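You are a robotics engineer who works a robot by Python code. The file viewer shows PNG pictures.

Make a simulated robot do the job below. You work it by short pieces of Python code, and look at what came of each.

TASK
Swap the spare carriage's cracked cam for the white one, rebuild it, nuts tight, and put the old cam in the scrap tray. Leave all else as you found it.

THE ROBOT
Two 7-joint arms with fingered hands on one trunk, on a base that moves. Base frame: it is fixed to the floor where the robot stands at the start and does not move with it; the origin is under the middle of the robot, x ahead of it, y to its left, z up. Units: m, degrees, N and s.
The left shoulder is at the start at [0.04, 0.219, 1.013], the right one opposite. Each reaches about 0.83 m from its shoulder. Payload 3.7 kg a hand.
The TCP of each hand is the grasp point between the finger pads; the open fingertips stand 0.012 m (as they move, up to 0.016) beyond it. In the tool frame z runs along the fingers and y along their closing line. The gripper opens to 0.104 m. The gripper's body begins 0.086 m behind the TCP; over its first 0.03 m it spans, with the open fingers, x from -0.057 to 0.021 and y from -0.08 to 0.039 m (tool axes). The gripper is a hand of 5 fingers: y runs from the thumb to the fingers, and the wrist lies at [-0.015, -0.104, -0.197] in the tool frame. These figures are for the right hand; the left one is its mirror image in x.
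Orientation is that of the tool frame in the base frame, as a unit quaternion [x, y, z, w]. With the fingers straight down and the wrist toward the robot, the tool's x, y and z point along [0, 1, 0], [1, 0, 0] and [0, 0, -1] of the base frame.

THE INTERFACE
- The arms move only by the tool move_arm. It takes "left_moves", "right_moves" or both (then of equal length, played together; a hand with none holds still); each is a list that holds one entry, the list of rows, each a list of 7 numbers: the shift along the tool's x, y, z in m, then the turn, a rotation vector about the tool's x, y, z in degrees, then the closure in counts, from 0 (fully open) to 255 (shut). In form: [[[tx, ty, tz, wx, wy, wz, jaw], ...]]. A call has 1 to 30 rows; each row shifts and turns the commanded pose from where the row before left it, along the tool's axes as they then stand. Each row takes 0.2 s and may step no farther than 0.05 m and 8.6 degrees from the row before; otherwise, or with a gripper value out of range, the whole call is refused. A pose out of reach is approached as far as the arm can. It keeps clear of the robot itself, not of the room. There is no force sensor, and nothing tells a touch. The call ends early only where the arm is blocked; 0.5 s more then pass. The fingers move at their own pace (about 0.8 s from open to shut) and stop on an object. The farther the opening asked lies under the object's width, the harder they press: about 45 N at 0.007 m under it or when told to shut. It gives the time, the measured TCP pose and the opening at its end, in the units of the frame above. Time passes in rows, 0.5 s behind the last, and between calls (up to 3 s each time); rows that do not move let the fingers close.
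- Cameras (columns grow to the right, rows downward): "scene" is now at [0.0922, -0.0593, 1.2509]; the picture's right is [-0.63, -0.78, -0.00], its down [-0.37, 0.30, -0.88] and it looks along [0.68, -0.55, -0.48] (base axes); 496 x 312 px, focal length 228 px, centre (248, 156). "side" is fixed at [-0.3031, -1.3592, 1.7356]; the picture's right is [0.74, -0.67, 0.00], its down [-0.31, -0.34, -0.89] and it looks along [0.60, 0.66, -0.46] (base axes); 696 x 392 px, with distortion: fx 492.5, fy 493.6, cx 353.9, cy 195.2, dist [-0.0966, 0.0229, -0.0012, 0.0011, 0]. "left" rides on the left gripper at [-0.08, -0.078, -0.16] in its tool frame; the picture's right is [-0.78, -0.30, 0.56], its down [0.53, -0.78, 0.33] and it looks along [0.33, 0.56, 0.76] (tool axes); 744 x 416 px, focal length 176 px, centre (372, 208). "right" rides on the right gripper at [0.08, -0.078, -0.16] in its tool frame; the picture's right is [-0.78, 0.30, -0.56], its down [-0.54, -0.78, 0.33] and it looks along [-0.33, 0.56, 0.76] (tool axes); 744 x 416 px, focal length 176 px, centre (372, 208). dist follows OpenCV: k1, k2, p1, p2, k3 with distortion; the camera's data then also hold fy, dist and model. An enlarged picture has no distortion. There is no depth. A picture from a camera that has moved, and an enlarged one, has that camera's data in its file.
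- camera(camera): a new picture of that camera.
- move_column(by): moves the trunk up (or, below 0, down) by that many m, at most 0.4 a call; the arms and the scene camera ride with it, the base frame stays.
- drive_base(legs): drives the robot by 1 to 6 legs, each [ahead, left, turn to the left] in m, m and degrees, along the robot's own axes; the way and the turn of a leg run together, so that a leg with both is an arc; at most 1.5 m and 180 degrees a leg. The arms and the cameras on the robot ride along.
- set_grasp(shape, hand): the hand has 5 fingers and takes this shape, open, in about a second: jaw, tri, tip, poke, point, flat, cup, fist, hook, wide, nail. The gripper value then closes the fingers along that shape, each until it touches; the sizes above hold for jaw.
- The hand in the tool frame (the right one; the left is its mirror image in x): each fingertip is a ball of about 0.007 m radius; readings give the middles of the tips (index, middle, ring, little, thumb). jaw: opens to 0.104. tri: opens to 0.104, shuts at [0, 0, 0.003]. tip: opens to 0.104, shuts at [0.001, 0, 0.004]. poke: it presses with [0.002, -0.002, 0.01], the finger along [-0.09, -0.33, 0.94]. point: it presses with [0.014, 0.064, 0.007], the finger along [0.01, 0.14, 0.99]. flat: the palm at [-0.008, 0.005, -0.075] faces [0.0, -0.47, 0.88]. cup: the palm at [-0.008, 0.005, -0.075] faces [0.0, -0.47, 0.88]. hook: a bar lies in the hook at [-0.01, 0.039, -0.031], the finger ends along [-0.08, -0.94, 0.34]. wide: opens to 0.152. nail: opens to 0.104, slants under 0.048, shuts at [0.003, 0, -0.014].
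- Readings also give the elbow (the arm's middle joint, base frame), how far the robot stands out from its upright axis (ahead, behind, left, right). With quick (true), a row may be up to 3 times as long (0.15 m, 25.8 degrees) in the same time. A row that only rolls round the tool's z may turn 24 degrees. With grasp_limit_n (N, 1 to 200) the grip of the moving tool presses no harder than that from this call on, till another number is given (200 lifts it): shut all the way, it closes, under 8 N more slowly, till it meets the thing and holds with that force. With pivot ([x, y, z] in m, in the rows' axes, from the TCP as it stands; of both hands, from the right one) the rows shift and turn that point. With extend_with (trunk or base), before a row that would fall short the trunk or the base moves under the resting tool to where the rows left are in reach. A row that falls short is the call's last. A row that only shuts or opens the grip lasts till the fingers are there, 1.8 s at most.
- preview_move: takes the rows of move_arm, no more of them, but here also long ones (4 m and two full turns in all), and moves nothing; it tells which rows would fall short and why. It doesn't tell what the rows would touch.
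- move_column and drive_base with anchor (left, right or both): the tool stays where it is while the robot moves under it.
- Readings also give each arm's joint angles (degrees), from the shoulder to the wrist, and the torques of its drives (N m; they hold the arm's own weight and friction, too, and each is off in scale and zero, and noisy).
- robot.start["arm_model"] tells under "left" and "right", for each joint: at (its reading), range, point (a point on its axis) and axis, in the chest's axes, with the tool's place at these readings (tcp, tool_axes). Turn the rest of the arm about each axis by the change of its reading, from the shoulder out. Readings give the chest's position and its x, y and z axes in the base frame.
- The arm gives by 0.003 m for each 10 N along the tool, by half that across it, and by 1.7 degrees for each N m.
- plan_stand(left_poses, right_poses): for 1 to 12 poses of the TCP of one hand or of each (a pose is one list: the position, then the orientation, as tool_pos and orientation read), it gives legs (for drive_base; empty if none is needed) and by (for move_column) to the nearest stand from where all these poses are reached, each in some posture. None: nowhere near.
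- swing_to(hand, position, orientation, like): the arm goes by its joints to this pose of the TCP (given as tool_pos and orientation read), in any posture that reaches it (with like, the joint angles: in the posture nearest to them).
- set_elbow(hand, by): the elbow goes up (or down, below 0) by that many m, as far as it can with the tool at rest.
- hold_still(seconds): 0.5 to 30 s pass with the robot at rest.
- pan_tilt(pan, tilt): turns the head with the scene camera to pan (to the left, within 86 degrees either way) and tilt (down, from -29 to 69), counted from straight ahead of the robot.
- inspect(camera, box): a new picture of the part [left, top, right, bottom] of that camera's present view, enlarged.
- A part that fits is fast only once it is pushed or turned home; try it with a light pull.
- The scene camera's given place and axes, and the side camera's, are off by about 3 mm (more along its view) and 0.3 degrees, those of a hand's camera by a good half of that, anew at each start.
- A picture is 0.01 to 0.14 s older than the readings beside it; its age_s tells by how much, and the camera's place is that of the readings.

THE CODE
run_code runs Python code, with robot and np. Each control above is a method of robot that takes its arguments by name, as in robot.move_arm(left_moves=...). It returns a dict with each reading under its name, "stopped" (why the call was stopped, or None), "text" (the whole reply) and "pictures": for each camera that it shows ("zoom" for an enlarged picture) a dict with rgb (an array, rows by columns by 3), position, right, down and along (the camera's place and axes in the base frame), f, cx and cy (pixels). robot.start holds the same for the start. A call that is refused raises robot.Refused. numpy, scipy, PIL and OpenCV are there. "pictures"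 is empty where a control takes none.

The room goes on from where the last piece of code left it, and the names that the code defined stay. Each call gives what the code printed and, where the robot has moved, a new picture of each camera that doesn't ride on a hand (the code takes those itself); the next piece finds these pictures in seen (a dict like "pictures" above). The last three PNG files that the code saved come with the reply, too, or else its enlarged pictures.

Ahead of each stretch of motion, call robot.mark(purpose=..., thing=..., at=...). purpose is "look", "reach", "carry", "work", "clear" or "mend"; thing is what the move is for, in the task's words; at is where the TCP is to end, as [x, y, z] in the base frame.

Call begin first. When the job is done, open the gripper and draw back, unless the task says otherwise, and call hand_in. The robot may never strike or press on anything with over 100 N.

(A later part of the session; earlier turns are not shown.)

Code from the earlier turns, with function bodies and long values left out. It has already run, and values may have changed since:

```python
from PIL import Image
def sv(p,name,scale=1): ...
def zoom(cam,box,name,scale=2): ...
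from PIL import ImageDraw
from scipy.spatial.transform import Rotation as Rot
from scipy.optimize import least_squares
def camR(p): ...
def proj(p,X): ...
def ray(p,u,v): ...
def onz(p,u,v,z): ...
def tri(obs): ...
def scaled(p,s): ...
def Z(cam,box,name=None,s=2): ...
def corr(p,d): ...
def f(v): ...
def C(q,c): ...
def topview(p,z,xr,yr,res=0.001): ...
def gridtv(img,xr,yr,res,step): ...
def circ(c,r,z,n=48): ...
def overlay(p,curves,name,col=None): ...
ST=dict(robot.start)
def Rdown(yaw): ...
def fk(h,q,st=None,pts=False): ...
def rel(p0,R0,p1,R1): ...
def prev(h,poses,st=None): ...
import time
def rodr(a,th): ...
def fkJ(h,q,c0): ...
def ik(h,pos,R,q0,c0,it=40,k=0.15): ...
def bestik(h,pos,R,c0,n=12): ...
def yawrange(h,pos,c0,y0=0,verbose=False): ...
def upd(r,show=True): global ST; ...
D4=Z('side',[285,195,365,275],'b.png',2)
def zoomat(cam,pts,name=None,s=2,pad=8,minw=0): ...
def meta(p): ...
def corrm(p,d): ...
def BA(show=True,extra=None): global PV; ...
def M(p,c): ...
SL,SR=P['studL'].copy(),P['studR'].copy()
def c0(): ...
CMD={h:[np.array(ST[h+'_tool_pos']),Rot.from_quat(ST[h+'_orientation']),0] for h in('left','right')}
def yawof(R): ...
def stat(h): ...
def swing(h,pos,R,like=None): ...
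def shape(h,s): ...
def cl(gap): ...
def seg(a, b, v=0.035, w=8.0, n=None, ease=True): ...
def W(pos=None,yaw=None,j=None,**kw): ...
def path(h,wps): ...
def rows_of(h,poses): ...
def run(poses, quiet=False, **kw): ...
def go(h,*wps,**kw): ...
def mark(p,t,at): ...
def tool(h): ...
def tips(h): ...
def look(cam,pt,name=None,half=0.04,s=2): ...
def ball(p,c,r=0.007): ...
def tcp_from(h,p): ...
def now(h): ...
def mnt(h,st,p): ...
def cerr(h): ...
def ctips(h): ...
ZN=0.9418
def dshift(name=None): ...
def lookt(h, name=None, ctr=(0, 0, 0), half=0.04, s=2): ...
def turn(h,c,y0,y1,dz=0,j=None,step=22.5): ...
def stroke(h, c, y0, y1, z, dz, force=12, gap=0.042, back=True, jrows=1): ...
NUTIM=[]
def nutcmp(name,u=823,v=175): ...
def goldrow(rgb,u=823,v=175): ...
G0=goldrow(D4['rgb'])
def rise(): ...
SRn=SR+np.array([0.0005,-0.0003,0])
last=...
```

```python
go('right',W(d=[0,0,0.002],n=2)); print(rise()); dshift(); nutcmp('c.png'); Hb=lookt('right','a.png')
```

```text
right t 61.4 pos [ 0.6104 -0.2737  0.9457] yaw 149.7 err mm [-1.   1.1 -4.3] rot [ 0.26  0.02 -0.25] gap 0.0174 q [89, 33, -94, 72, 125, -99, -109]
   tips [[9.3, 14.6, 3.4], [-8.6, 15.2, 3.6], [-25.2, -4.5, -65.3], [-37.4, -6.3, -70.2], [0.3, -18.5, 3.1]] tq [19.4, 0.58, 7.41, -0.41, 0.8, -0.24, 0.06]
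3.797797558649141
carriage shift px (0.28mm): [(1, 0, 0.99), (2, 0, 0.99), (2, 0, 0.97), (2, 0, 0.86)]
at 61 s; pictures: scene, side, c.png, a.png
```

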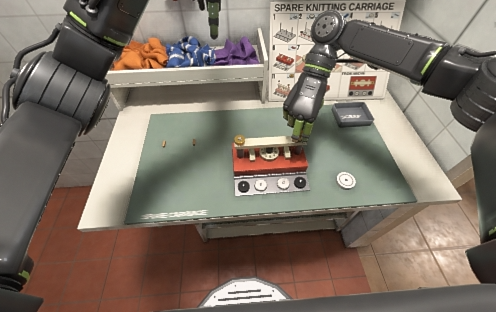

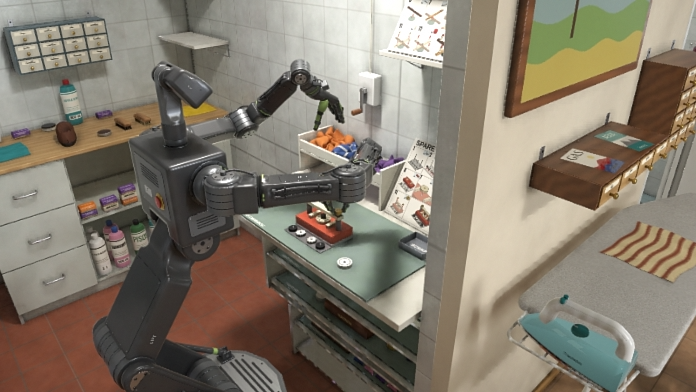

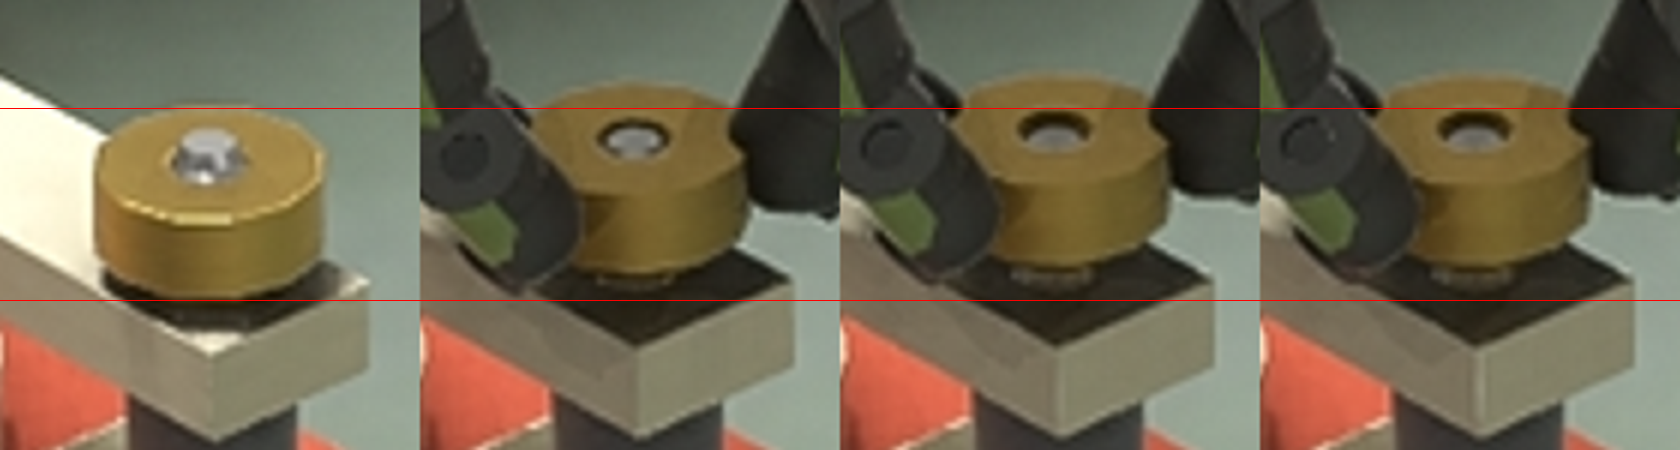

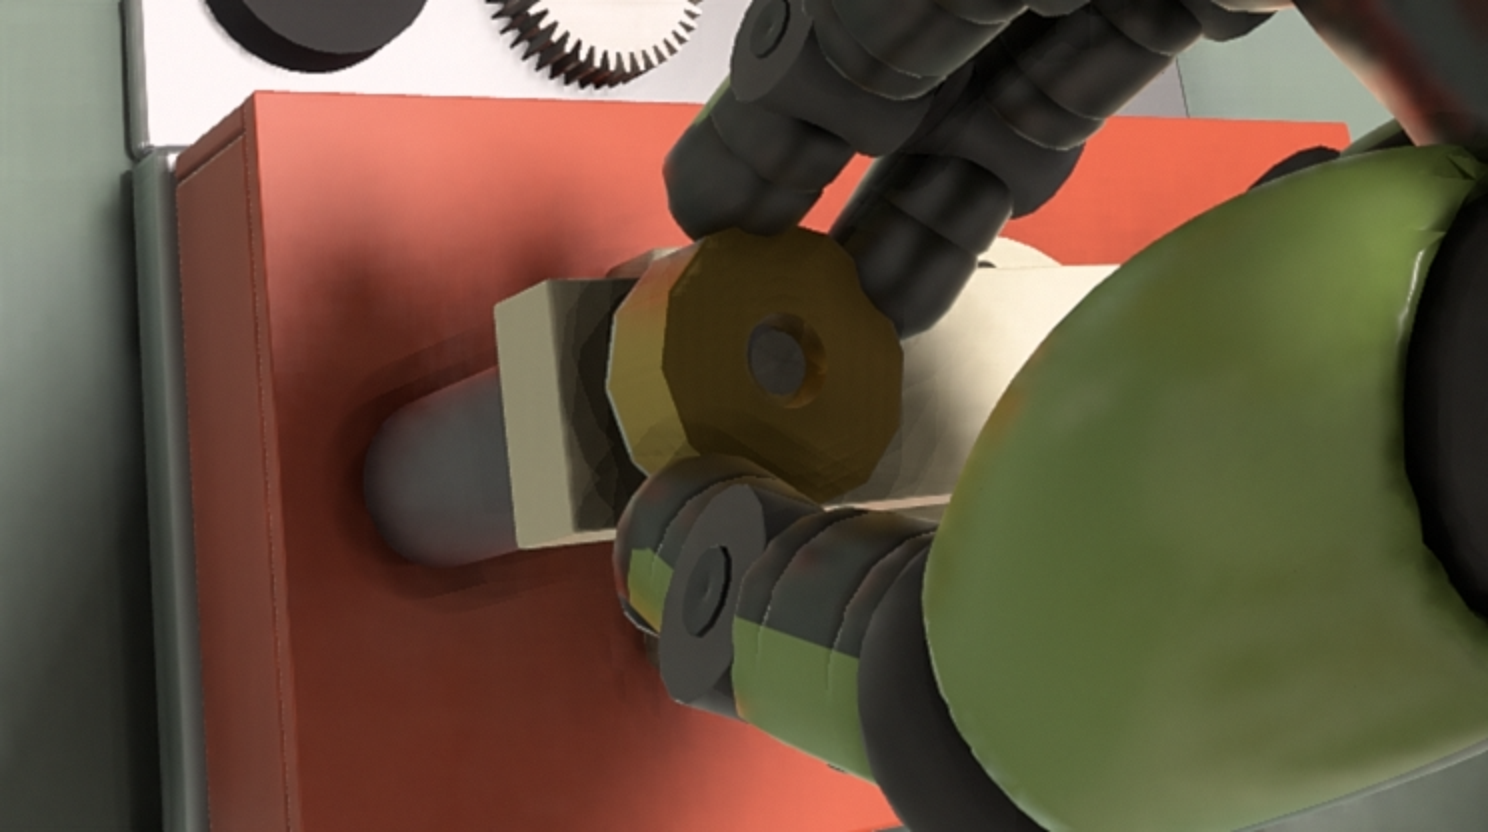

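```python
def goldtop(rgb,u=824,v=175):
    a=rgb[v-90:v+10,u-14:u+15].astype(float).mean(1); d=a[:,0]-a[:,2]; sat=d/(a[:,0]+15)
    i=np.where((sat>0.35)&(d>25))[0].min(); hi=d[i+2:i+5].mean(); lo=d[i-6:i-3].mean(); th=(hi+lo)/2; k=i+2
    while d[k-1]>th:k-=1
    return v-90+k-(d[k]-th)/(d[k]-d[k-1])
GT0=goldtop(D4['rgb'])
def rise(): return (GT0-goldtop(Z('side',[285,195,365,275])['rgb']))/2.95
last=rise(); print(last); NS=7
for k in range(4):
    stroke('right',SRn,-30,150,ZN+last/1000,0.0028,force=10); NS+=1; now_=rise(); print('RISE',NS,now_); dshift()
    jump=now_-last; last=now_
    if jump>1.1 or jump<0.2: break
nutcmp('c.png'); Hb=lookt('right','a.png')
```

```text
3.7876039490775466
right t 68.1 pos [ 0.6107 -0.2732  0.9447] yaw 150.2 err mm [-0.7  1.6 -3.7] rot [ 0.17 -0.3   0.16] gap 0.0198 q [90, 33, -94, 72, 126, -98, -109]
   tips [[10.1, 14.9, 3.9], [-8.3, 15.1, 4.4], [-25.2, -4.5, -65.3], [-37.4, -6.3, -70.2], [0.1, -17.8, 1.7]] tq [19.58, 0.9, 6.84, -1.2, 0.51, -0.46, 0.01]
RISE 8 4.241467320470151
carriage shift px (0.28mm): [(1, 0, 0.99), (2, 0, 0.99), (2, 0, 0.97), (2, 0, 0.86)]
right t 74.7 pos [ 0.609  -0.2752  0.9463] yaw 150.2 err mm [-2.4 -0.4 -2.5] rot [0.08 0.31 0.16] gap 0.0202 q [90, 33, -94, 72, 126, -99, -110]
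   tips [[9.3, 13.8, 3.5], [-9.1, 16.2, 3.9], [-26.0, -4.8, -65.9], [-36.6, -4.8, -70.1], [-0.3, -18.1, 2.7]] tq [18.41, 0.02, 6.15, -1.62, -0.05, 0.27, -0.06]
RISE 9 5.015865039883014
carriage shift px (0.28mm): [(2, 0, 0.99), (2, 0, 0.99), (2, 0, 0.97), (3, 0, 0.86)]
right t 81.3 pos [ 0.6114 -0.2749  0.9489] yaw 150.2 err mm [ 0.  -0.1 -0.7] rot [0.24 0.27 0.16] gap 0.019 q [89, 33, -93, 72, 125, -100, -109]
   tips [[8.4, 15.8, 3.8], [-9.5, 16.4, 3.1], [-24.4, -5.1, -65.2], [-37.4, -6.3, -70.0], [-0.3, -17.2, 3.8]] tq [17.29, -0.36, 5.79, -0.4, 0.51, -0.22, 0.04]
RISE 10 6.623477843033206
carriage shift px (0.28mm): [(2, 0, 0.99), (2, 0, 0.99), (2, 0, 0.97), (3, 0, 0.86)]
at 81 s; pictures: scene, side, c.png, a.png
```

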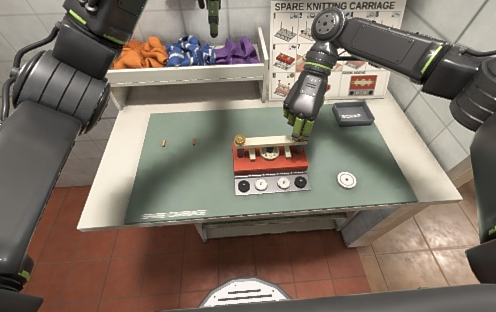

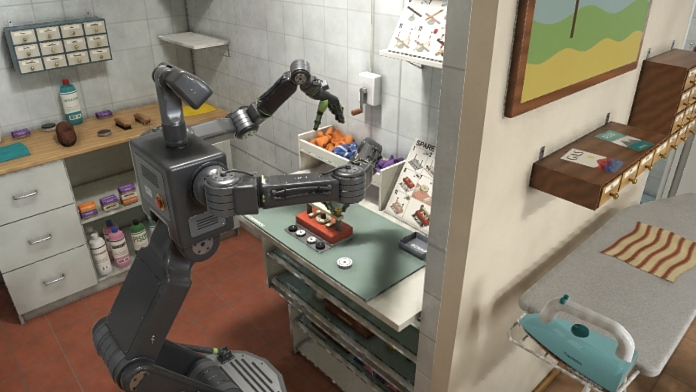

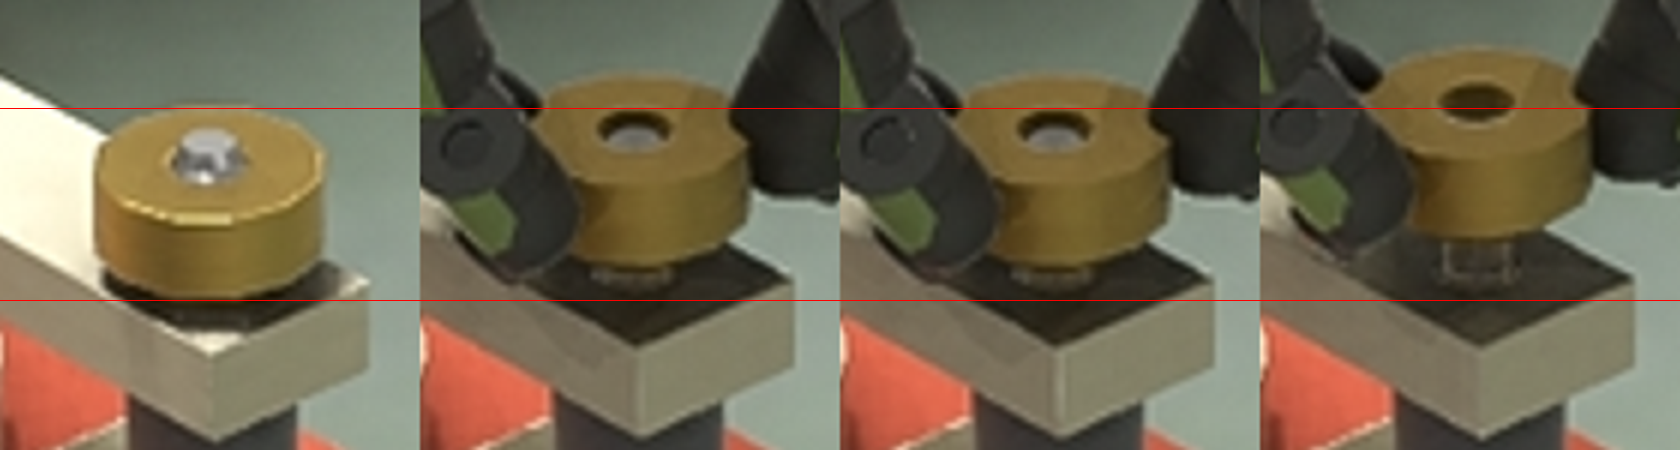

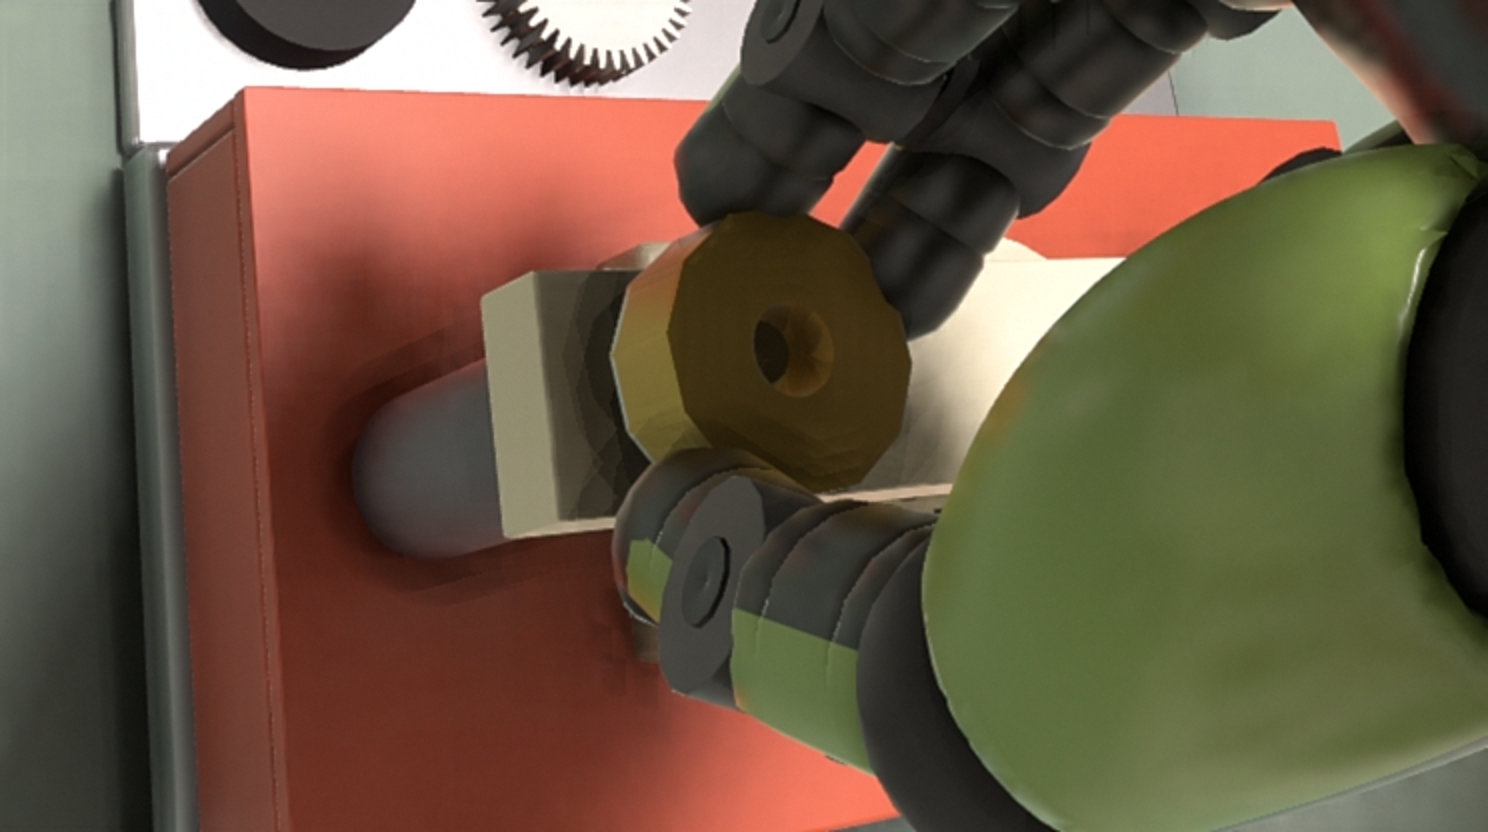

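```python
mark('carry','right nut',[0.55,-0.338,0.842])
go('right',W(d=[0,0,0.006],n=2),W(d=[0,0,0.014],n=2)); dshift(); Hb=lookt('right','a.png'); Dx=look('side',[*SR[:2],0.94],'b.png')
r=prev('right',[([0.58,-0.33,0.96],Rdown(80)),([0.55,-0.338,0.90],Rdown(0)),([0.55,-0.338,0.842],Rdown(0))]); print(r['text'][:200])
```

```text
right t 82.5 pos [ 0.6111 -0.2737  0.9664] yaw 150.3 err mm [-0.3  1.1 -3.2] rot [0.04 0.16 0.26] gap 0.019 q [91, 33, -92, 72, 126, -101, -108]
   tips [[8.4, 15.8, 3.8], [-9.5, 16.4, 3.1], [-24.4, -5.1, -65.2], [-37.4, -6.3, -70.0], [-0.3, -17.2, 3.8]] tq [16.08, 0.33, 5.84, -0.07, 0.82, -0.28, 0.03]
carriage shift px (0.28mm): [(2, 0, 0.99), (2, 0, 0.99), (2, 0, 0.96), (3, 0, 0.85)]
every row is in reach
right fingertips at the last pose, as now bent (base frame): [[0.566, -0.33, 0.839], [0.566, -0.348, 0.84], [0.545, -0.364, 0.908], [0.544, -0.376, 0.913], [0.533, -0.339, 0.84]]
at 83 s; pictures: scene, side, a.png, b.png
```

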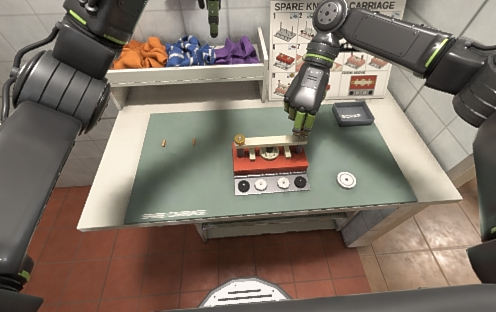

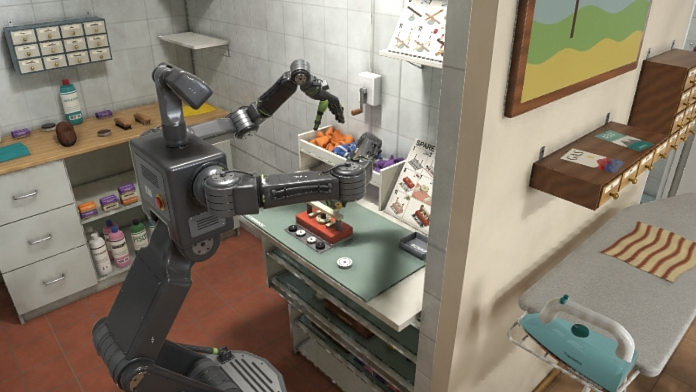

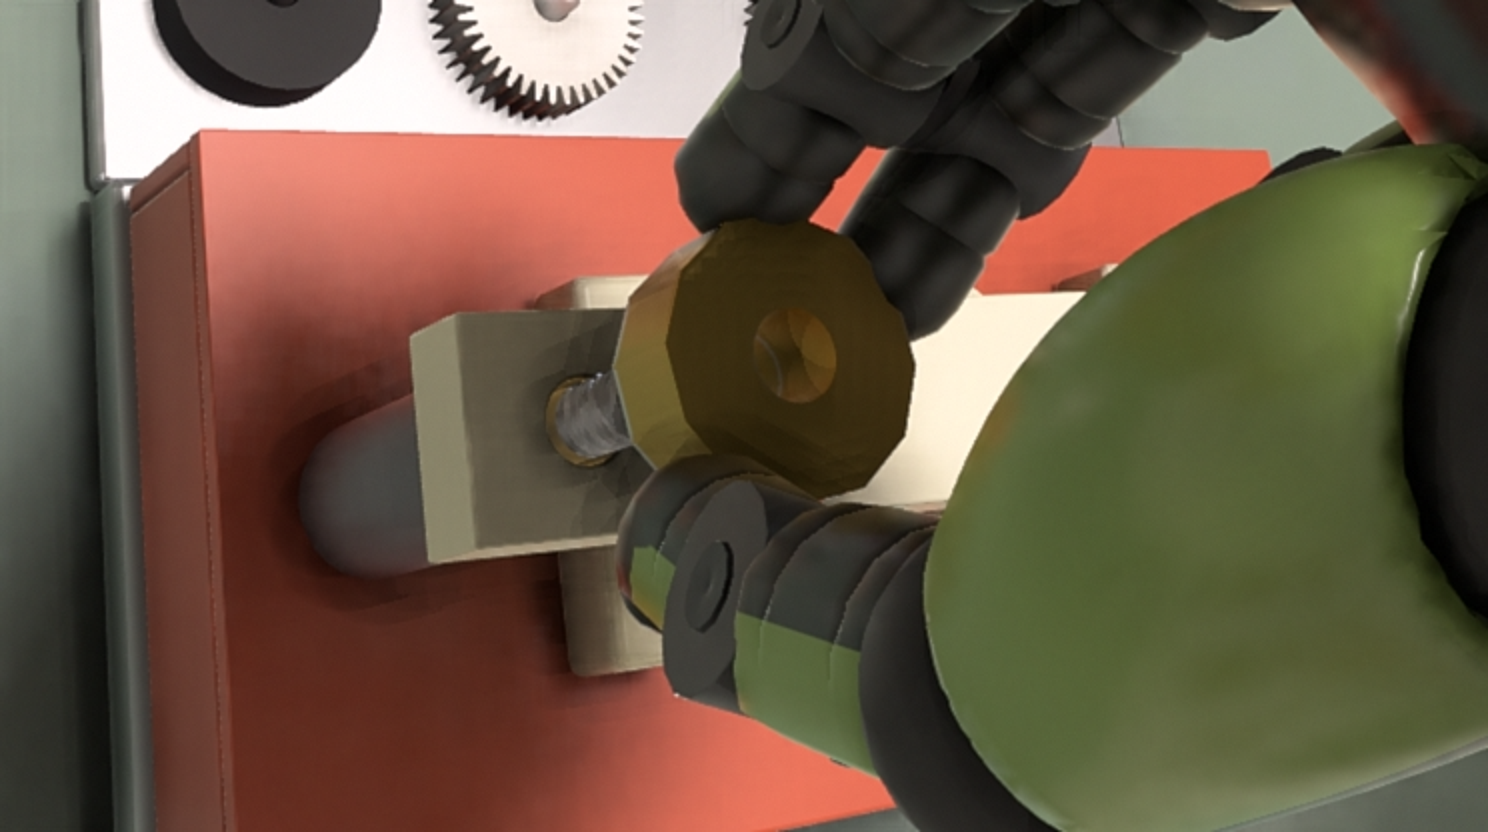

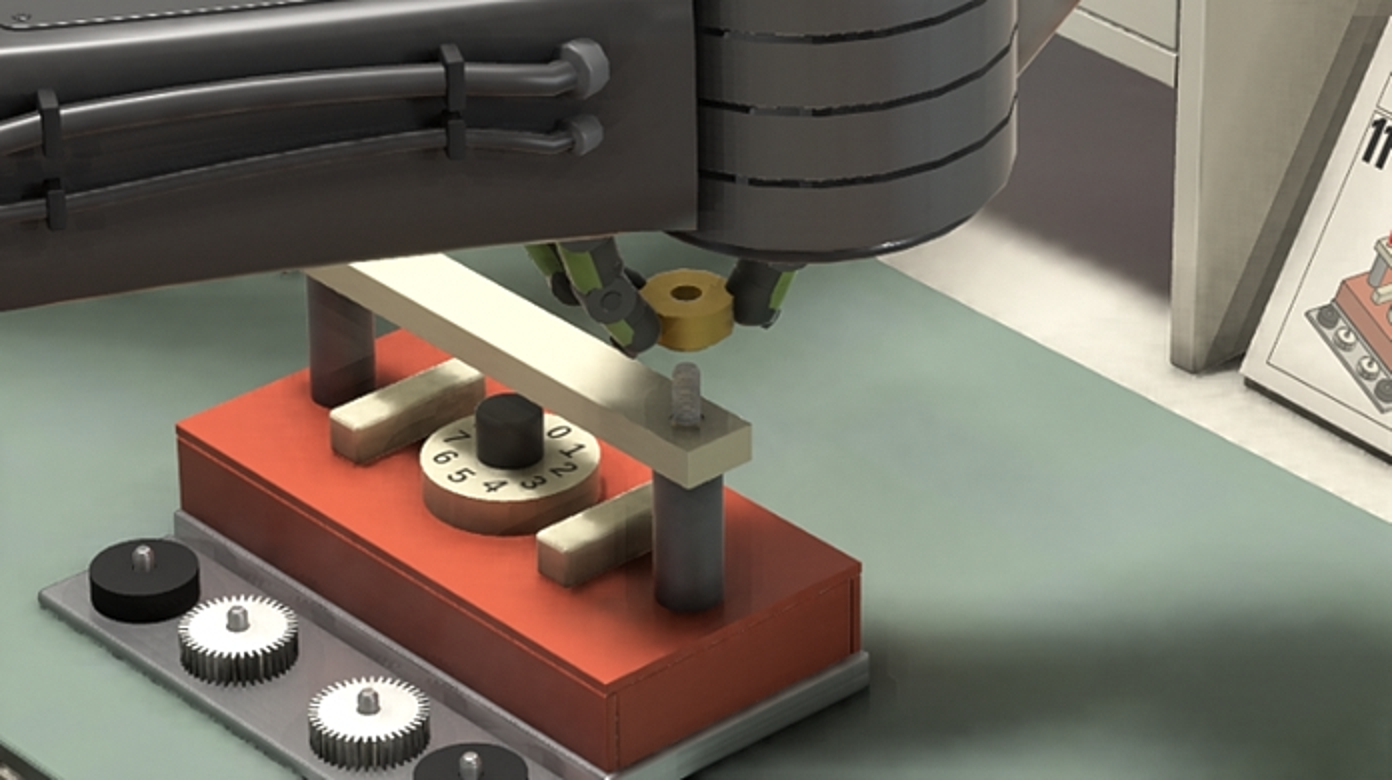

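```python
print(tri([(Dx,687,292),(Hb,794,354)]), CMD['right'][0])
CMD['left'][0]=now('left')[0]*0.5+np.array(ST['left_tool_pos'])*0.5; CMD['left'][1]=Rdown(0.2); print(CMD['left'][0],ST['left_tool_pos'],now('left')[0])
for y0,y1 in((-150,30),(-130,50)):
    r=prev('left',[([0.66,-0.07,1.08],Rdown(y0/2)),([*SL[:2],0.98],Rdown(y0))]+[([*SL[:2],0.943],Rdown(a)) for a in np.arange(y0,y1+1,22.5)]+[([*SL[:2],0.943],Rdown(a)) for a in np.arange(y1,y0-1,-22.5)])
    print(y0,r['text'][:300])
r=prev('left',[(np.array(ST['left_tool_pos']),Rot.from_quat(ST['left_orientation']))]); print(r['text']); print(np.round(tips('left'),4))
```

```text
(array([ 0.61187253, -0.27372574,  0.96961006]), array([1.07, 1.07])) [ 0.61136188 -0.27483653  0.96961587]
[ 0.7382144  -0.07994368  1.16296458] [0.7372, -0.0803, 1.1625] [ 0.73922881 -0.07958737  1.16342916]
-150 every row is in reach
left fingertips at the last pose, as now bent (base frame): [[0.555, -0.141, 0.941], [0.563, -0.156, 0.94], [0.571, -0.171, 0.944], [0.581, -0.183, 0.963], [0.66, -0.088, 0.942]]
-130 every row is in reach
left fingertips at the last pose, as now bent (base frame): [[0.567, -0.158, 0.941], [0.579, -0.169, 0.94], [0.591, -0.181, 0.944], [0.605, -0.188, 0.963], [0.646, -0.072, 0.942]]
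every row is in reach
left fingertips at the last pose, as now bent (base frame): [[0.794, -0.085, 1.161], [0.795, -0.068, 1.16], [0.796, -0.051, 1.164], [0.793, -0.036, 1.183], [0.677, -0.08, 1.162]]
[[ 0.7949 -0.0861  1.1597]
 [ 0.7958 -0.0687  1.1583]
 [ 0.7972 -0.0516  1.1622]
 [ 0.7943 -0.0372  1.1816]
 [ 0.678  -0.0804  1.1608]]
at 83 s; pictures: scene, side
```

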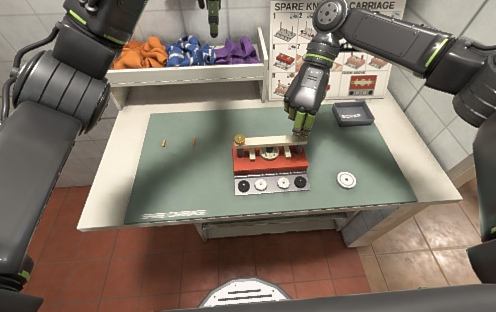

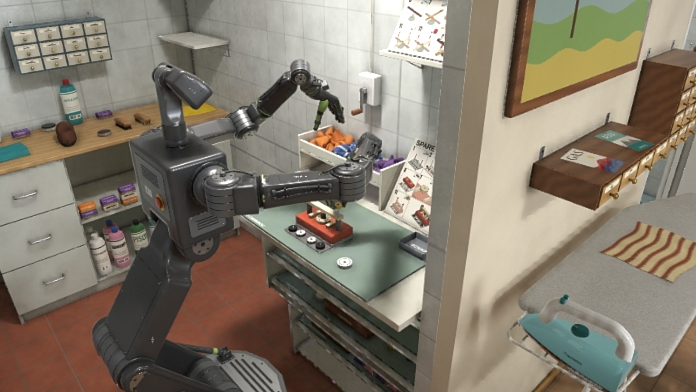

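```python
import re,ast
def ptips(h,rows):
    t=robot.preview_move(**{h+'_moves':[[list(map(float,r_))+[int(CMD[h][2])] for r_ in rows]]})['text']
    return np.array(ast.literal_eval(t.split('(base frame):')[1].strip().split('\n')[0]))
def getcmd(h):
    rs=np.random.RandomState(1); data=[]
    for t_,w in [([0.3,0,0],[0,0,0]),([-0.3,0,0],[0,0,0]),([0,0.3,0],[0,0,179]),([0,-0.3,0],[179,0,0]),([0,0,-0.3],[0,179,0]),([0,0,0.0],[0,0,90])]:
        t_=np.array(t_)+rs.rand(3)*0.002; data.append((t_,Rot.from_rotvec(w,degrees=True),ptips(h,[list(t_)+w])))
    def f(v):
        R=Rot.from_rotvec(v[3:6])*CMD[h][1]; T=v[6:].reshape(5,3)
        return np.concatenate([(v[:3]+R.apply(t_+Rr.apply(T))-o).ravel() for t_,Rr,o in data])*1000
    s=least_squares(f,np.r_[CMD[h][0],0,0,0,np.array(ST[h+'_fingertips']).ravel()])
    R=Rot.from_rotvec(s.x[3:6])*CMD[h][1]
    print(h,'cmd',np.round(s.x[:3],4),'diff mm',np.round((s.x[:3]-CMD[h][0])*1000,2),'rot',np.round(np.degrees(s.x[3:6]),2),'rms',s.fun.std().round(2)); print('  tips',(s.x[6:].reshape(5,3)*1000).round(1).tolist())
    return s.x[:3],R
t0=time.time()
cr=getcmd('right'); cl_=getcmd('left'); print(time.time()-t0)
```

```text
right cmd [ 0.6113 -0.2747  0.968 ] diff mm [-0.02  0.09 -1.66] rot [-0.   -0.04 -0.07] rms 0.21
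  tips [[8.7, 15.9, 3.8], [-8.9, 15.9, 2.9], [-25.0, -4.9, -65.1], [-36.9, -6.0, -70.1], [-0.1, -17.0, 2.9]]
left cmd [ 0.7361 -0.0792  1.1637] diff mm [-2.12  0.74  0.75] rot [ 0.08  0.03 -0.01] rms 0.28
  tips [[-5.9, 58.1, 3.1], [11.1, 58.9, 4.2], [28.1, 59.9, 0.2], [42.9, 56.9, -18.9], [0.1, -58.9, 1.9]]
8.494633436203003
at 83 s; pictures: scene, side
```

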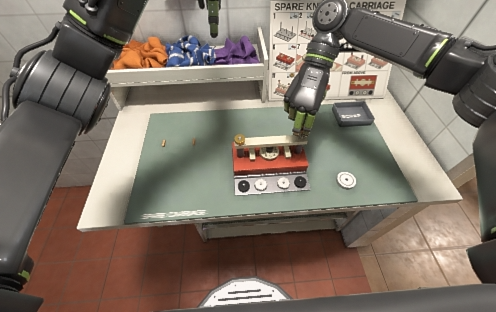

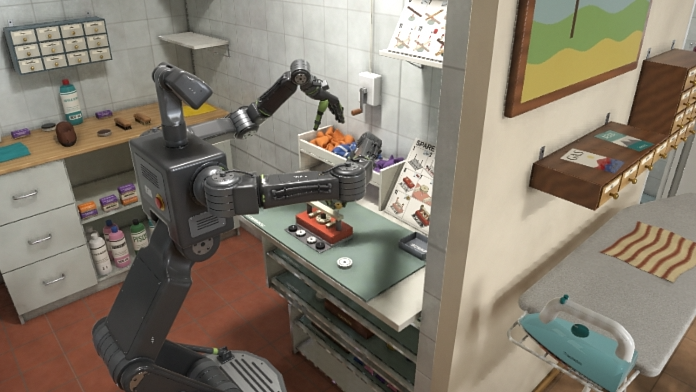

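```python
def sync(h):
    p_,R=getcmd(h); CMD[h][0]=p_; CMD[h][1]=R
CMD['right'][0]=cr[0]; CMD['left'][0]=cl_[0]; CMD['left'][1]=cl_[1]
def flow(h,pts,yaw=None,j=None,v=0.04,w=16,n=None,cur=None,jwin=(0,1),ywin=(0,1),rc=0.03,y0=None):
    # rounded polyline from the commanded pose through pts, eased; yaw and grip change on the way
    cur=cur or CMD[h]; Pl=[np.array(cur[0],float)]+[np.array(p_,float) for p_ in pts]; dense=[Pl[0]]
    for i in range(1,len(Pl)-1):
        a,b,c=Pl[i-1],Pl[i],Pl[i+1]; la,lc=np.linalg.norm(b-a),np.linalg.norm(c-b)
        ra=min(rc,la*(0.9 if i==1 else 0.5)); rb=min(rc,lc*(0.9 if i==len(Pl)-2 else 0.5))
        A=b+(a-b)*ra/la;B=b+(c-b)*rb/lc
        for t in np.linspace(0,1,9): dense.append((1-t)**2*A+2*t*(1-t)*b+t*t*B)
    dense.append(Pl[-1]); dense=np.array(dense); s_=np.r_[0,np.cumsum(np.linalg.norm(np.diff(dense,axis=0),axis=1))]; L=s_[-1]
    if y0 is None: y0=yawof(cur[1])
    y1=y0 if yaw is None else yaw
    if y1-y0>270:y0+=360
    if y0-y1>270:y0-=360
    ease=lambda t:0.35*t+0.65*(3*t*t-2*t**3)
    if n is None: n=int(max(2,np.ceil(max(L*1.33/v,abs(y1-y0)*1.33/w/(ywin[1]-ywin[0])))))
    tilt=(cur[1]*Rdown(y0).inv()).as_rotvec()
    out=[]
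    for i in range(1,n+1):
        t=i/n; e=ease(t); pos=np.array([np.interp(e*L,s_,dense[:,k]) for k in range(3)])
        ty=ease(np.clip((t-ywin[0])/(ywin[1]-ywin[0]),0,1)); tj=np.clip((t-jwin[0])/(jwin[1]-jwin[0]),0,1)
        out.append([pos,Rdown(y0+(y1-y0)*ty) if np.linalg.norm(tilt)<0.02 else Rot.from_rotvec(tilt*(1-e))*Rdown(y0+(y1-y0)*ty),cur[2]+((j if j is not None else cur[2])-cur[2])*tj])
    return out
CMD['left'][1]=Rdown(yawof(cl_[1]))
NUTR=np.array([0.55,-0.338])
shape('left','tri')
SLn=SL+np.array([0.0004,-0.0003,0])
pr_=flow('right',[[0.59,-0.325,0.972],[*NUTR,0.93],[*NUTR,0.853]],yaw=0,ywin=(0,0.8),n=16)
pl_=flow('left',[[*SLn[:2],1.04],[*SLn[:2],0.975]],yaw=-150,j=cl(0.046),n=16)
run({'right':pr_,'left':pl_},grasp_limit_n=10)
Hb=lookt('right','a.png'); HL=look('left',[*SLn[:2],0.95]); overlay(HL,[SLn[None],circ(SLn,0.0133,0.9428)],'b.png')
```

```text
Traceback (most recent call last):
  File "code37", line 33, in <module>
    run({'right':pr_,'left':pl_},grasp_limit_n=10)
    ~~~^^^^^^^^^^^^^^^^^^^^^^^^^^^^^^^^^^^^^^^^^^^
  File "code21", line 33, in run
    r=upd(robot.move_arm(**args,**kw))
          ~~~~~~~~~~~~~~^^^^^^^^^^^^^
Refused: row 2 steps farther than a row can; nothing moved
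at 83 s; pictures: scene, side
```

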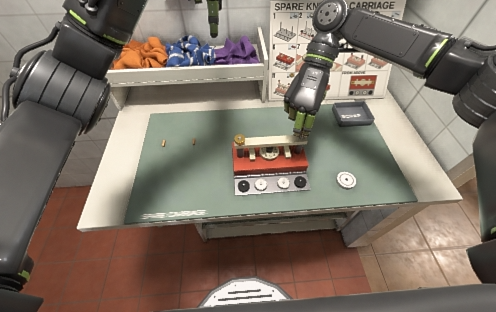

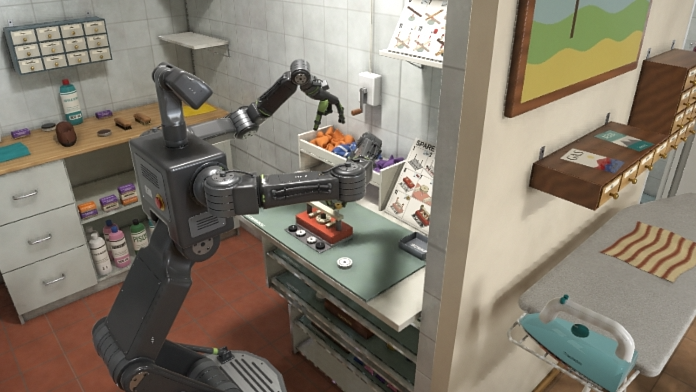

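```python
_flow=flow
def flow(h,pts,yaw=None,j=None,v=0.04,n=None,cur=None,jwin=(0,1),ywin=(0,1),rc=0.03,y0=None):
    cur=cur or CMD[h]
    if y0 is None: y0=yawof(cur[1])
    y1=y0 if yaw is None else yaw
    if y1-y0>270:y0+=360
    if y0-y1>270:y0-=360
    base=_flow(h,pts,yaw=None,j=j,v=v,cur=cur,jwin=jwin,rc=rc,y0=y0)
    n=max(n or 0,len(base),int(np.ceil(abs(y1-y0)/8.3/(ywin[1]-ywin[0]))))
    out=_flow(h,pts,yaw=None,j=j,v=v,n=n,cur=cur,jwin=jwin,rc=rc,y0=y0)
    for i,o in enumerate(out):
        ty=np.clip(((i+1)/n-ywin[0])/(ywin[1]-ywin[0]),0,1); o[1]=Rot.from_euler('z',(y1-y0)*ty,degrees=True)*o[1]
    return out
pr_=flow('right',[[0.59,-0.325,0.972],[*NUTR,0.95],[*NUTR,0.853]],yaw=0,ywin=(0,0.85))
pl_=flow('left',[[*SLn[:2],1.06],[*SLn[:2],0.975]],yaw=-150,j=cl(0.046),n=len(pr_))
for a in pr_[::2]: print(np.round(a[0],3),round(yawof(a[1])))
```

```text
[ 0.61  -0.278  0.968] 142
[ 0.605 -0.289  0.969] 126
[ 0.599 -0.303  0.97 ] 110
[ 0.588 -0.319  0.969] 94
[ 0.572 -0.331  0.962] 78
[ 0.556 -0.336  0.947] 62
[ 0.55  -0.338  0.925] 46
[ 0.55  -0.338  0.904] 30
[ 0.55  -0.338  0.884] 14
[ 0.55  -0.338  0.868] 0
[ 0.55  -0.338  0.857] 0
at 83 s; pictures: none, as the robot has not moved
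```

```python
NUTR=np.array([0.548,-0.342])
a=flow('right',[[0.585,-0.33,0.972],[*NUTR,0.945]],yaw=0)
b=seg(a[-1],[np.array([*NUTR,0.868]),Rdown(0),255],n=3); b+=seg(b[-1],[np.array([*NUTR,0.853]),Rdown(0),255],n=1)
pr_=a+b
pl_=flow('left',[[*SLn[:2],1.06],[*SLn[:2],0.975]],yaw=-150,j=cl(0.046),n=len(pr_),ywin=(0,0.9))
run({'right':pr_,'left':pl_},grasp_limit_n=10)
Hb=lookt('right','a.png'); HL=look('left',[*SLn[:2],0.95]); overlay(HL,[SLn[None],circ(SLn,0.0133,0.9428)],'b.png')
Dx=look('side',[*NUTR,0.85],'c.png')
```

```text
right t 89.3 pos [ 0.5485 -0.342   0.8528] yaw 0.3 err mm [ 0.5  0.  -0.2] rot [0.   0.   0.32] gap 0.0191 q [82, 67, -109, 133, 30, -65, 84]
   tips [[9.1, 14.5, 4.5], [-8.5, 16.3, 3.8], [-24.4, -5.1, -65.2], [-37.4, -6.3, -70.0], [-0.2, -18.1, 3.5]] tq [9.31, 1.16, 5.35, 1.67, -0.72, 0.08, 0.02]
left t 89.3 pos [ 0.6085 -0.1191  0.9754] yaw -150.0 err mm [-1.  -0.3  0.4] rot [ 0.31  0.08 -0.  ] gap 0.0458 q [83, 7, -75, 59, 114, -103, -93]
   tips [[-8.5, 30.7, 4.2], [8.4, 30.2, 3.2], [25.4, -7.7, -55.1], [36.1, -7.7, -62.1], [0.1, -31.2, 3.3]] tq [17.55, -0.31, 5.99, 0.67, 0.71, -0.01, 0.12]
at 89 s; pictures: scene, side, a.png, b.png, c.png
```

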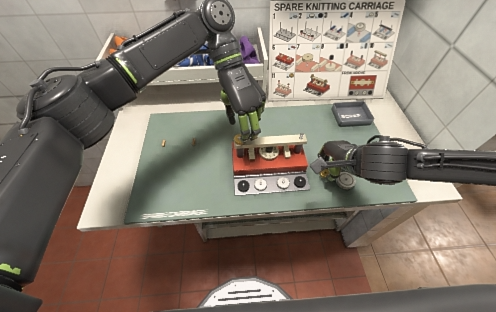

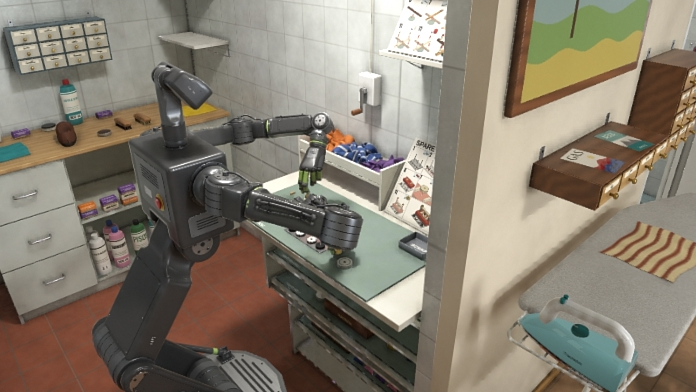

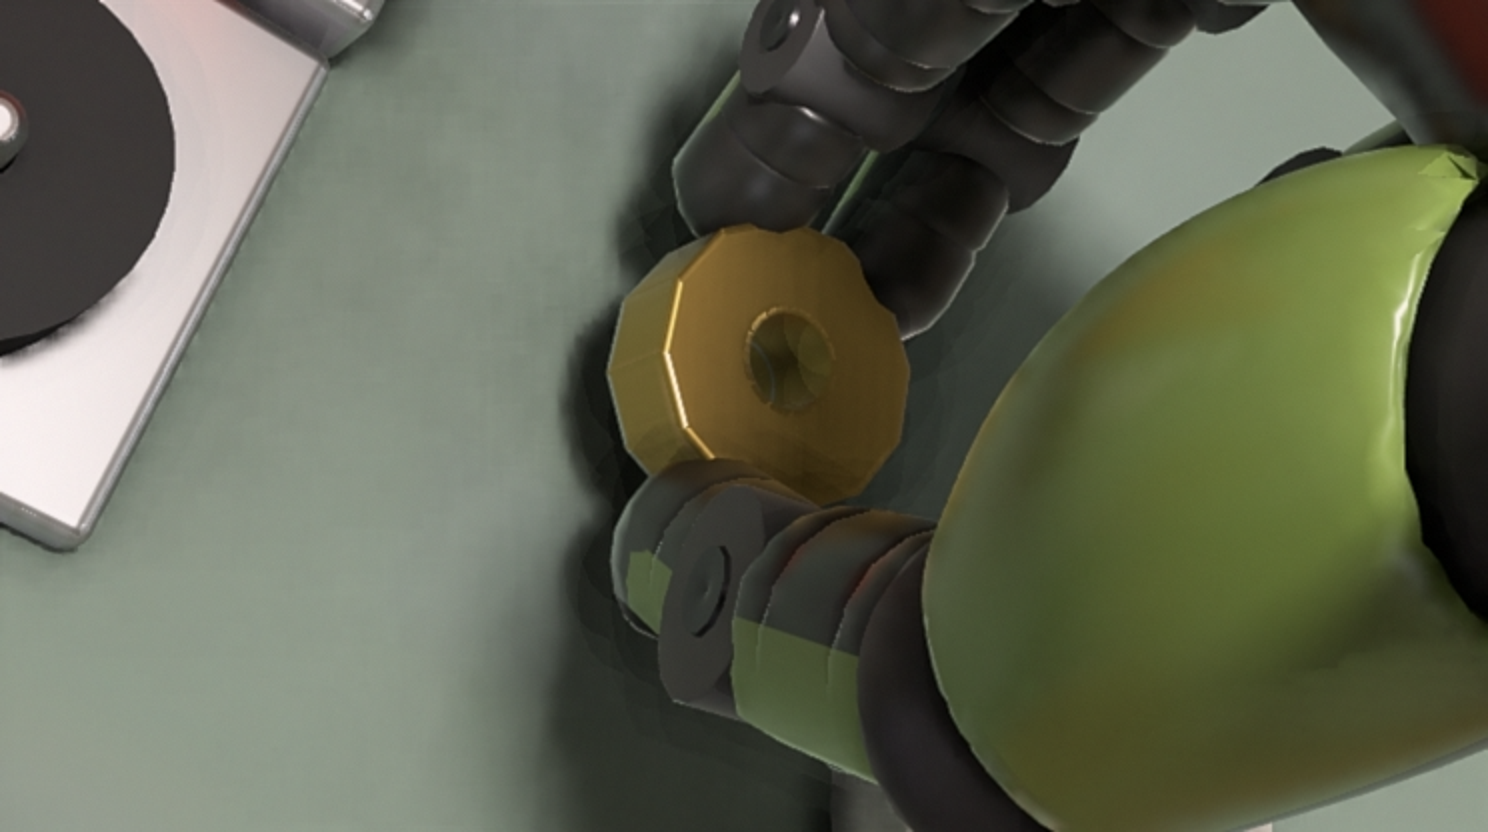

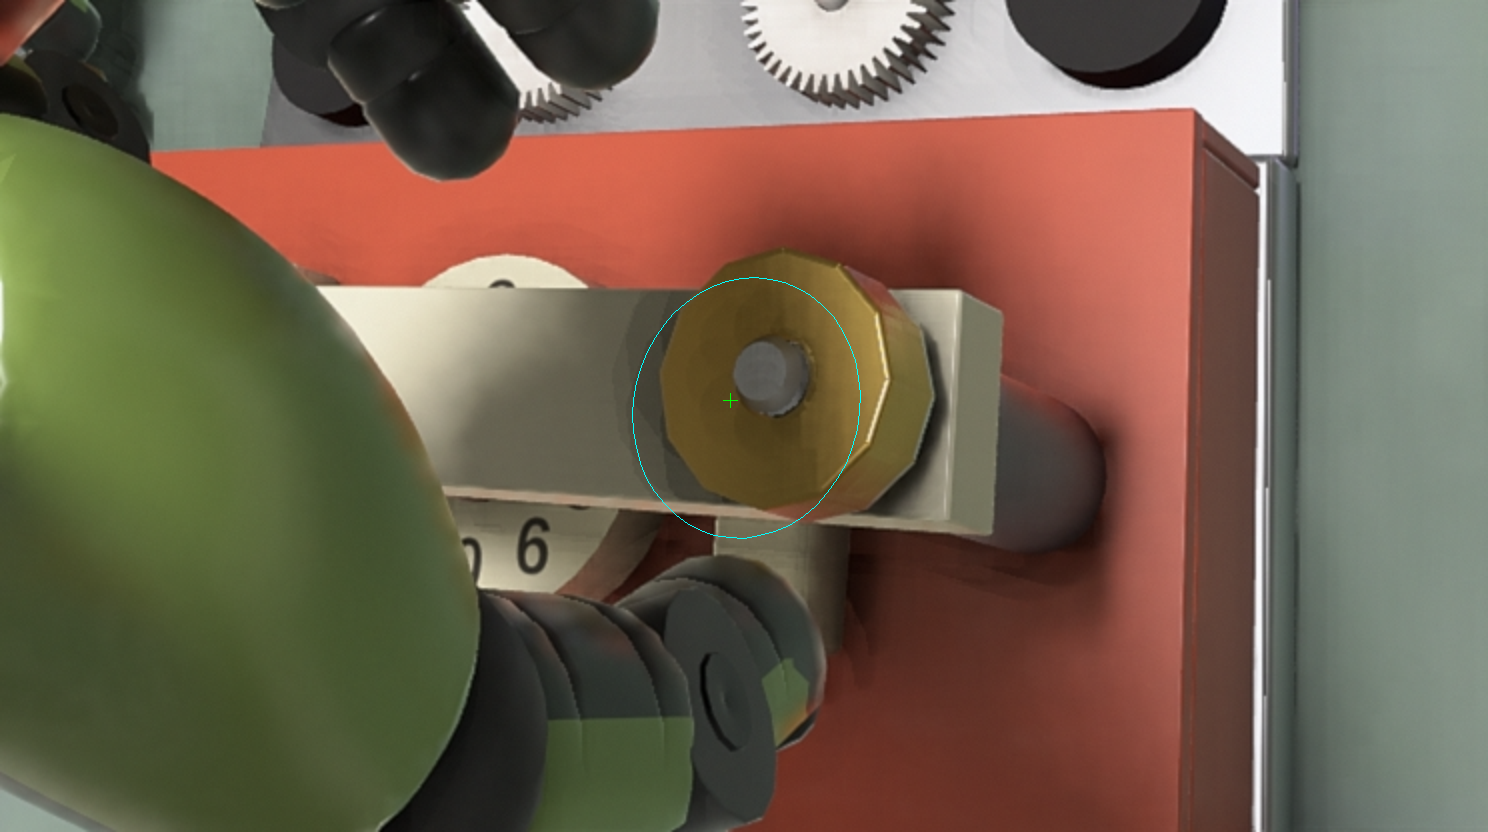

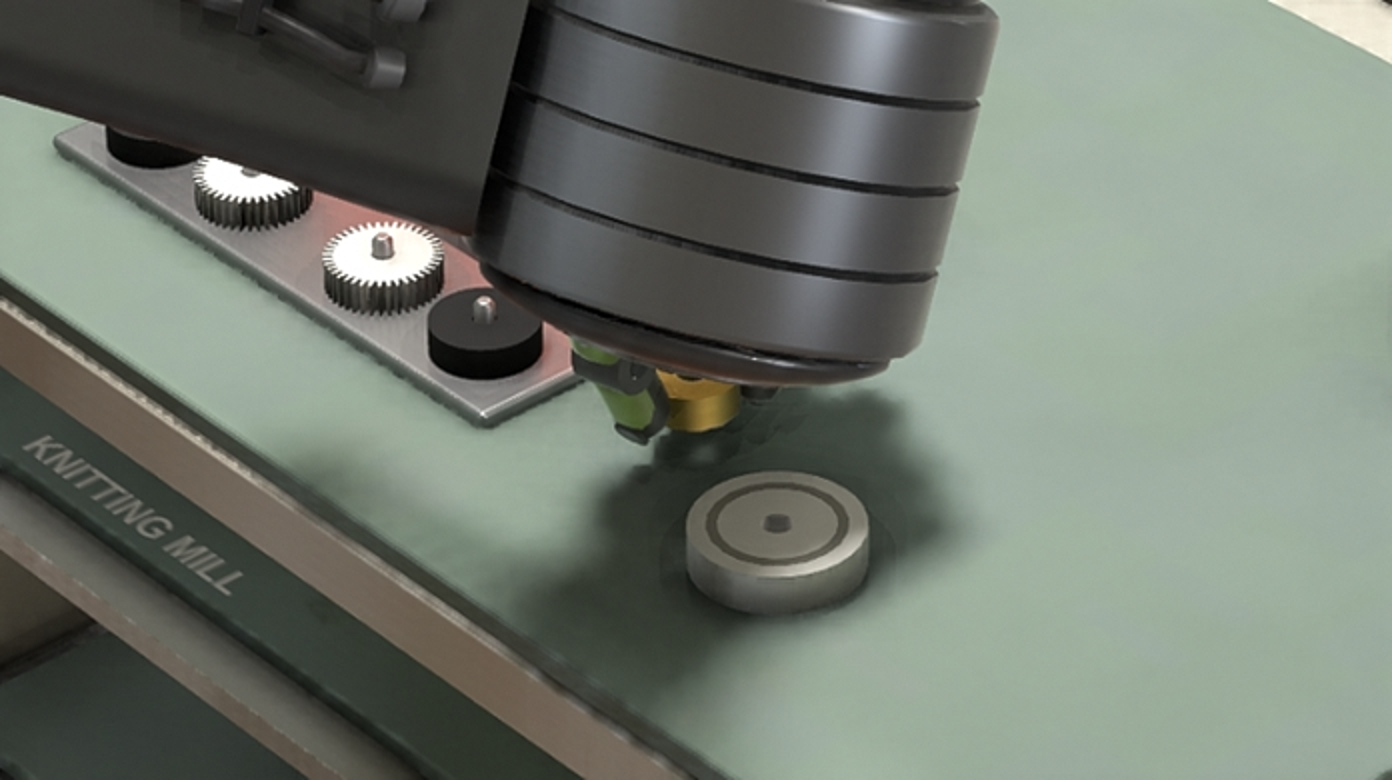

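```python
HLt=lookt('left'); print(lookt.box, HLt['cx'],HLt['cy'],Hb['cx'],Hb['cy'],HLt['f'],Hb['f'])
cerr('left'); cerr('right')
b=lookt.box[('right',(0,0,0),0.04)]; b=[int(round(x)) for x in b]; bm=[744-b[2],b[1],744-b[0],b[3]]
qa=Z('right',b); qb=Z('left',bm); 
Image.fromarray(qb['rgb'][:,::-1]).save('a.png')
fa=robot.camera(camera='right')['pictures']['right']; fb=robot.camera(camera='left')['pictures']['left']
Image.fromarray((fa['rgb']//2+fb['rgb'][:,::-1]//2)).resize((1488,832),Image.BICUBIC).save('b.png')
Dx=look('side',[*SLn[:2],0.96]); Sx=look('scene',[*SLn[:2],0.96])
T=CMD['left'][0]+CMD['left'][1].apply(np.array(ST['left_fingertips']))
overlay(Dx,[SLn[None]]+[ball(Dx,t) for t in T[[0,1,4]]],'c.png')
```

```text
{('right', (0, 0, 0), 0.04): [np.float64(304.37406847841373), np.float64(210.3339044746098), np.float64(428.37406847841373), np.float64(279.66723780794314)], ('left', (0, 0, 0), 0.04): [np.float64(315.5688681141677), np.float64(210.73156501241786), np.float64(439.5688681141677), np.float64(280.0648983457512)]} 672.0 -34.0 815.4 -23.8 2111.2 2091.0
  cam-tcp [ 0.6094 -0.1174  0.9754] err [-0.1  1.4  0.4] rot [ 0.15  0.29 -0.05]
  cam-tcp [ 0.5477 -0.3414  0.8531] err [-0.3  0.6  0.1] rot [ 0.11 -0.05  0.29]
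at 89 s; pictures: a.png, b.png, c.png
```

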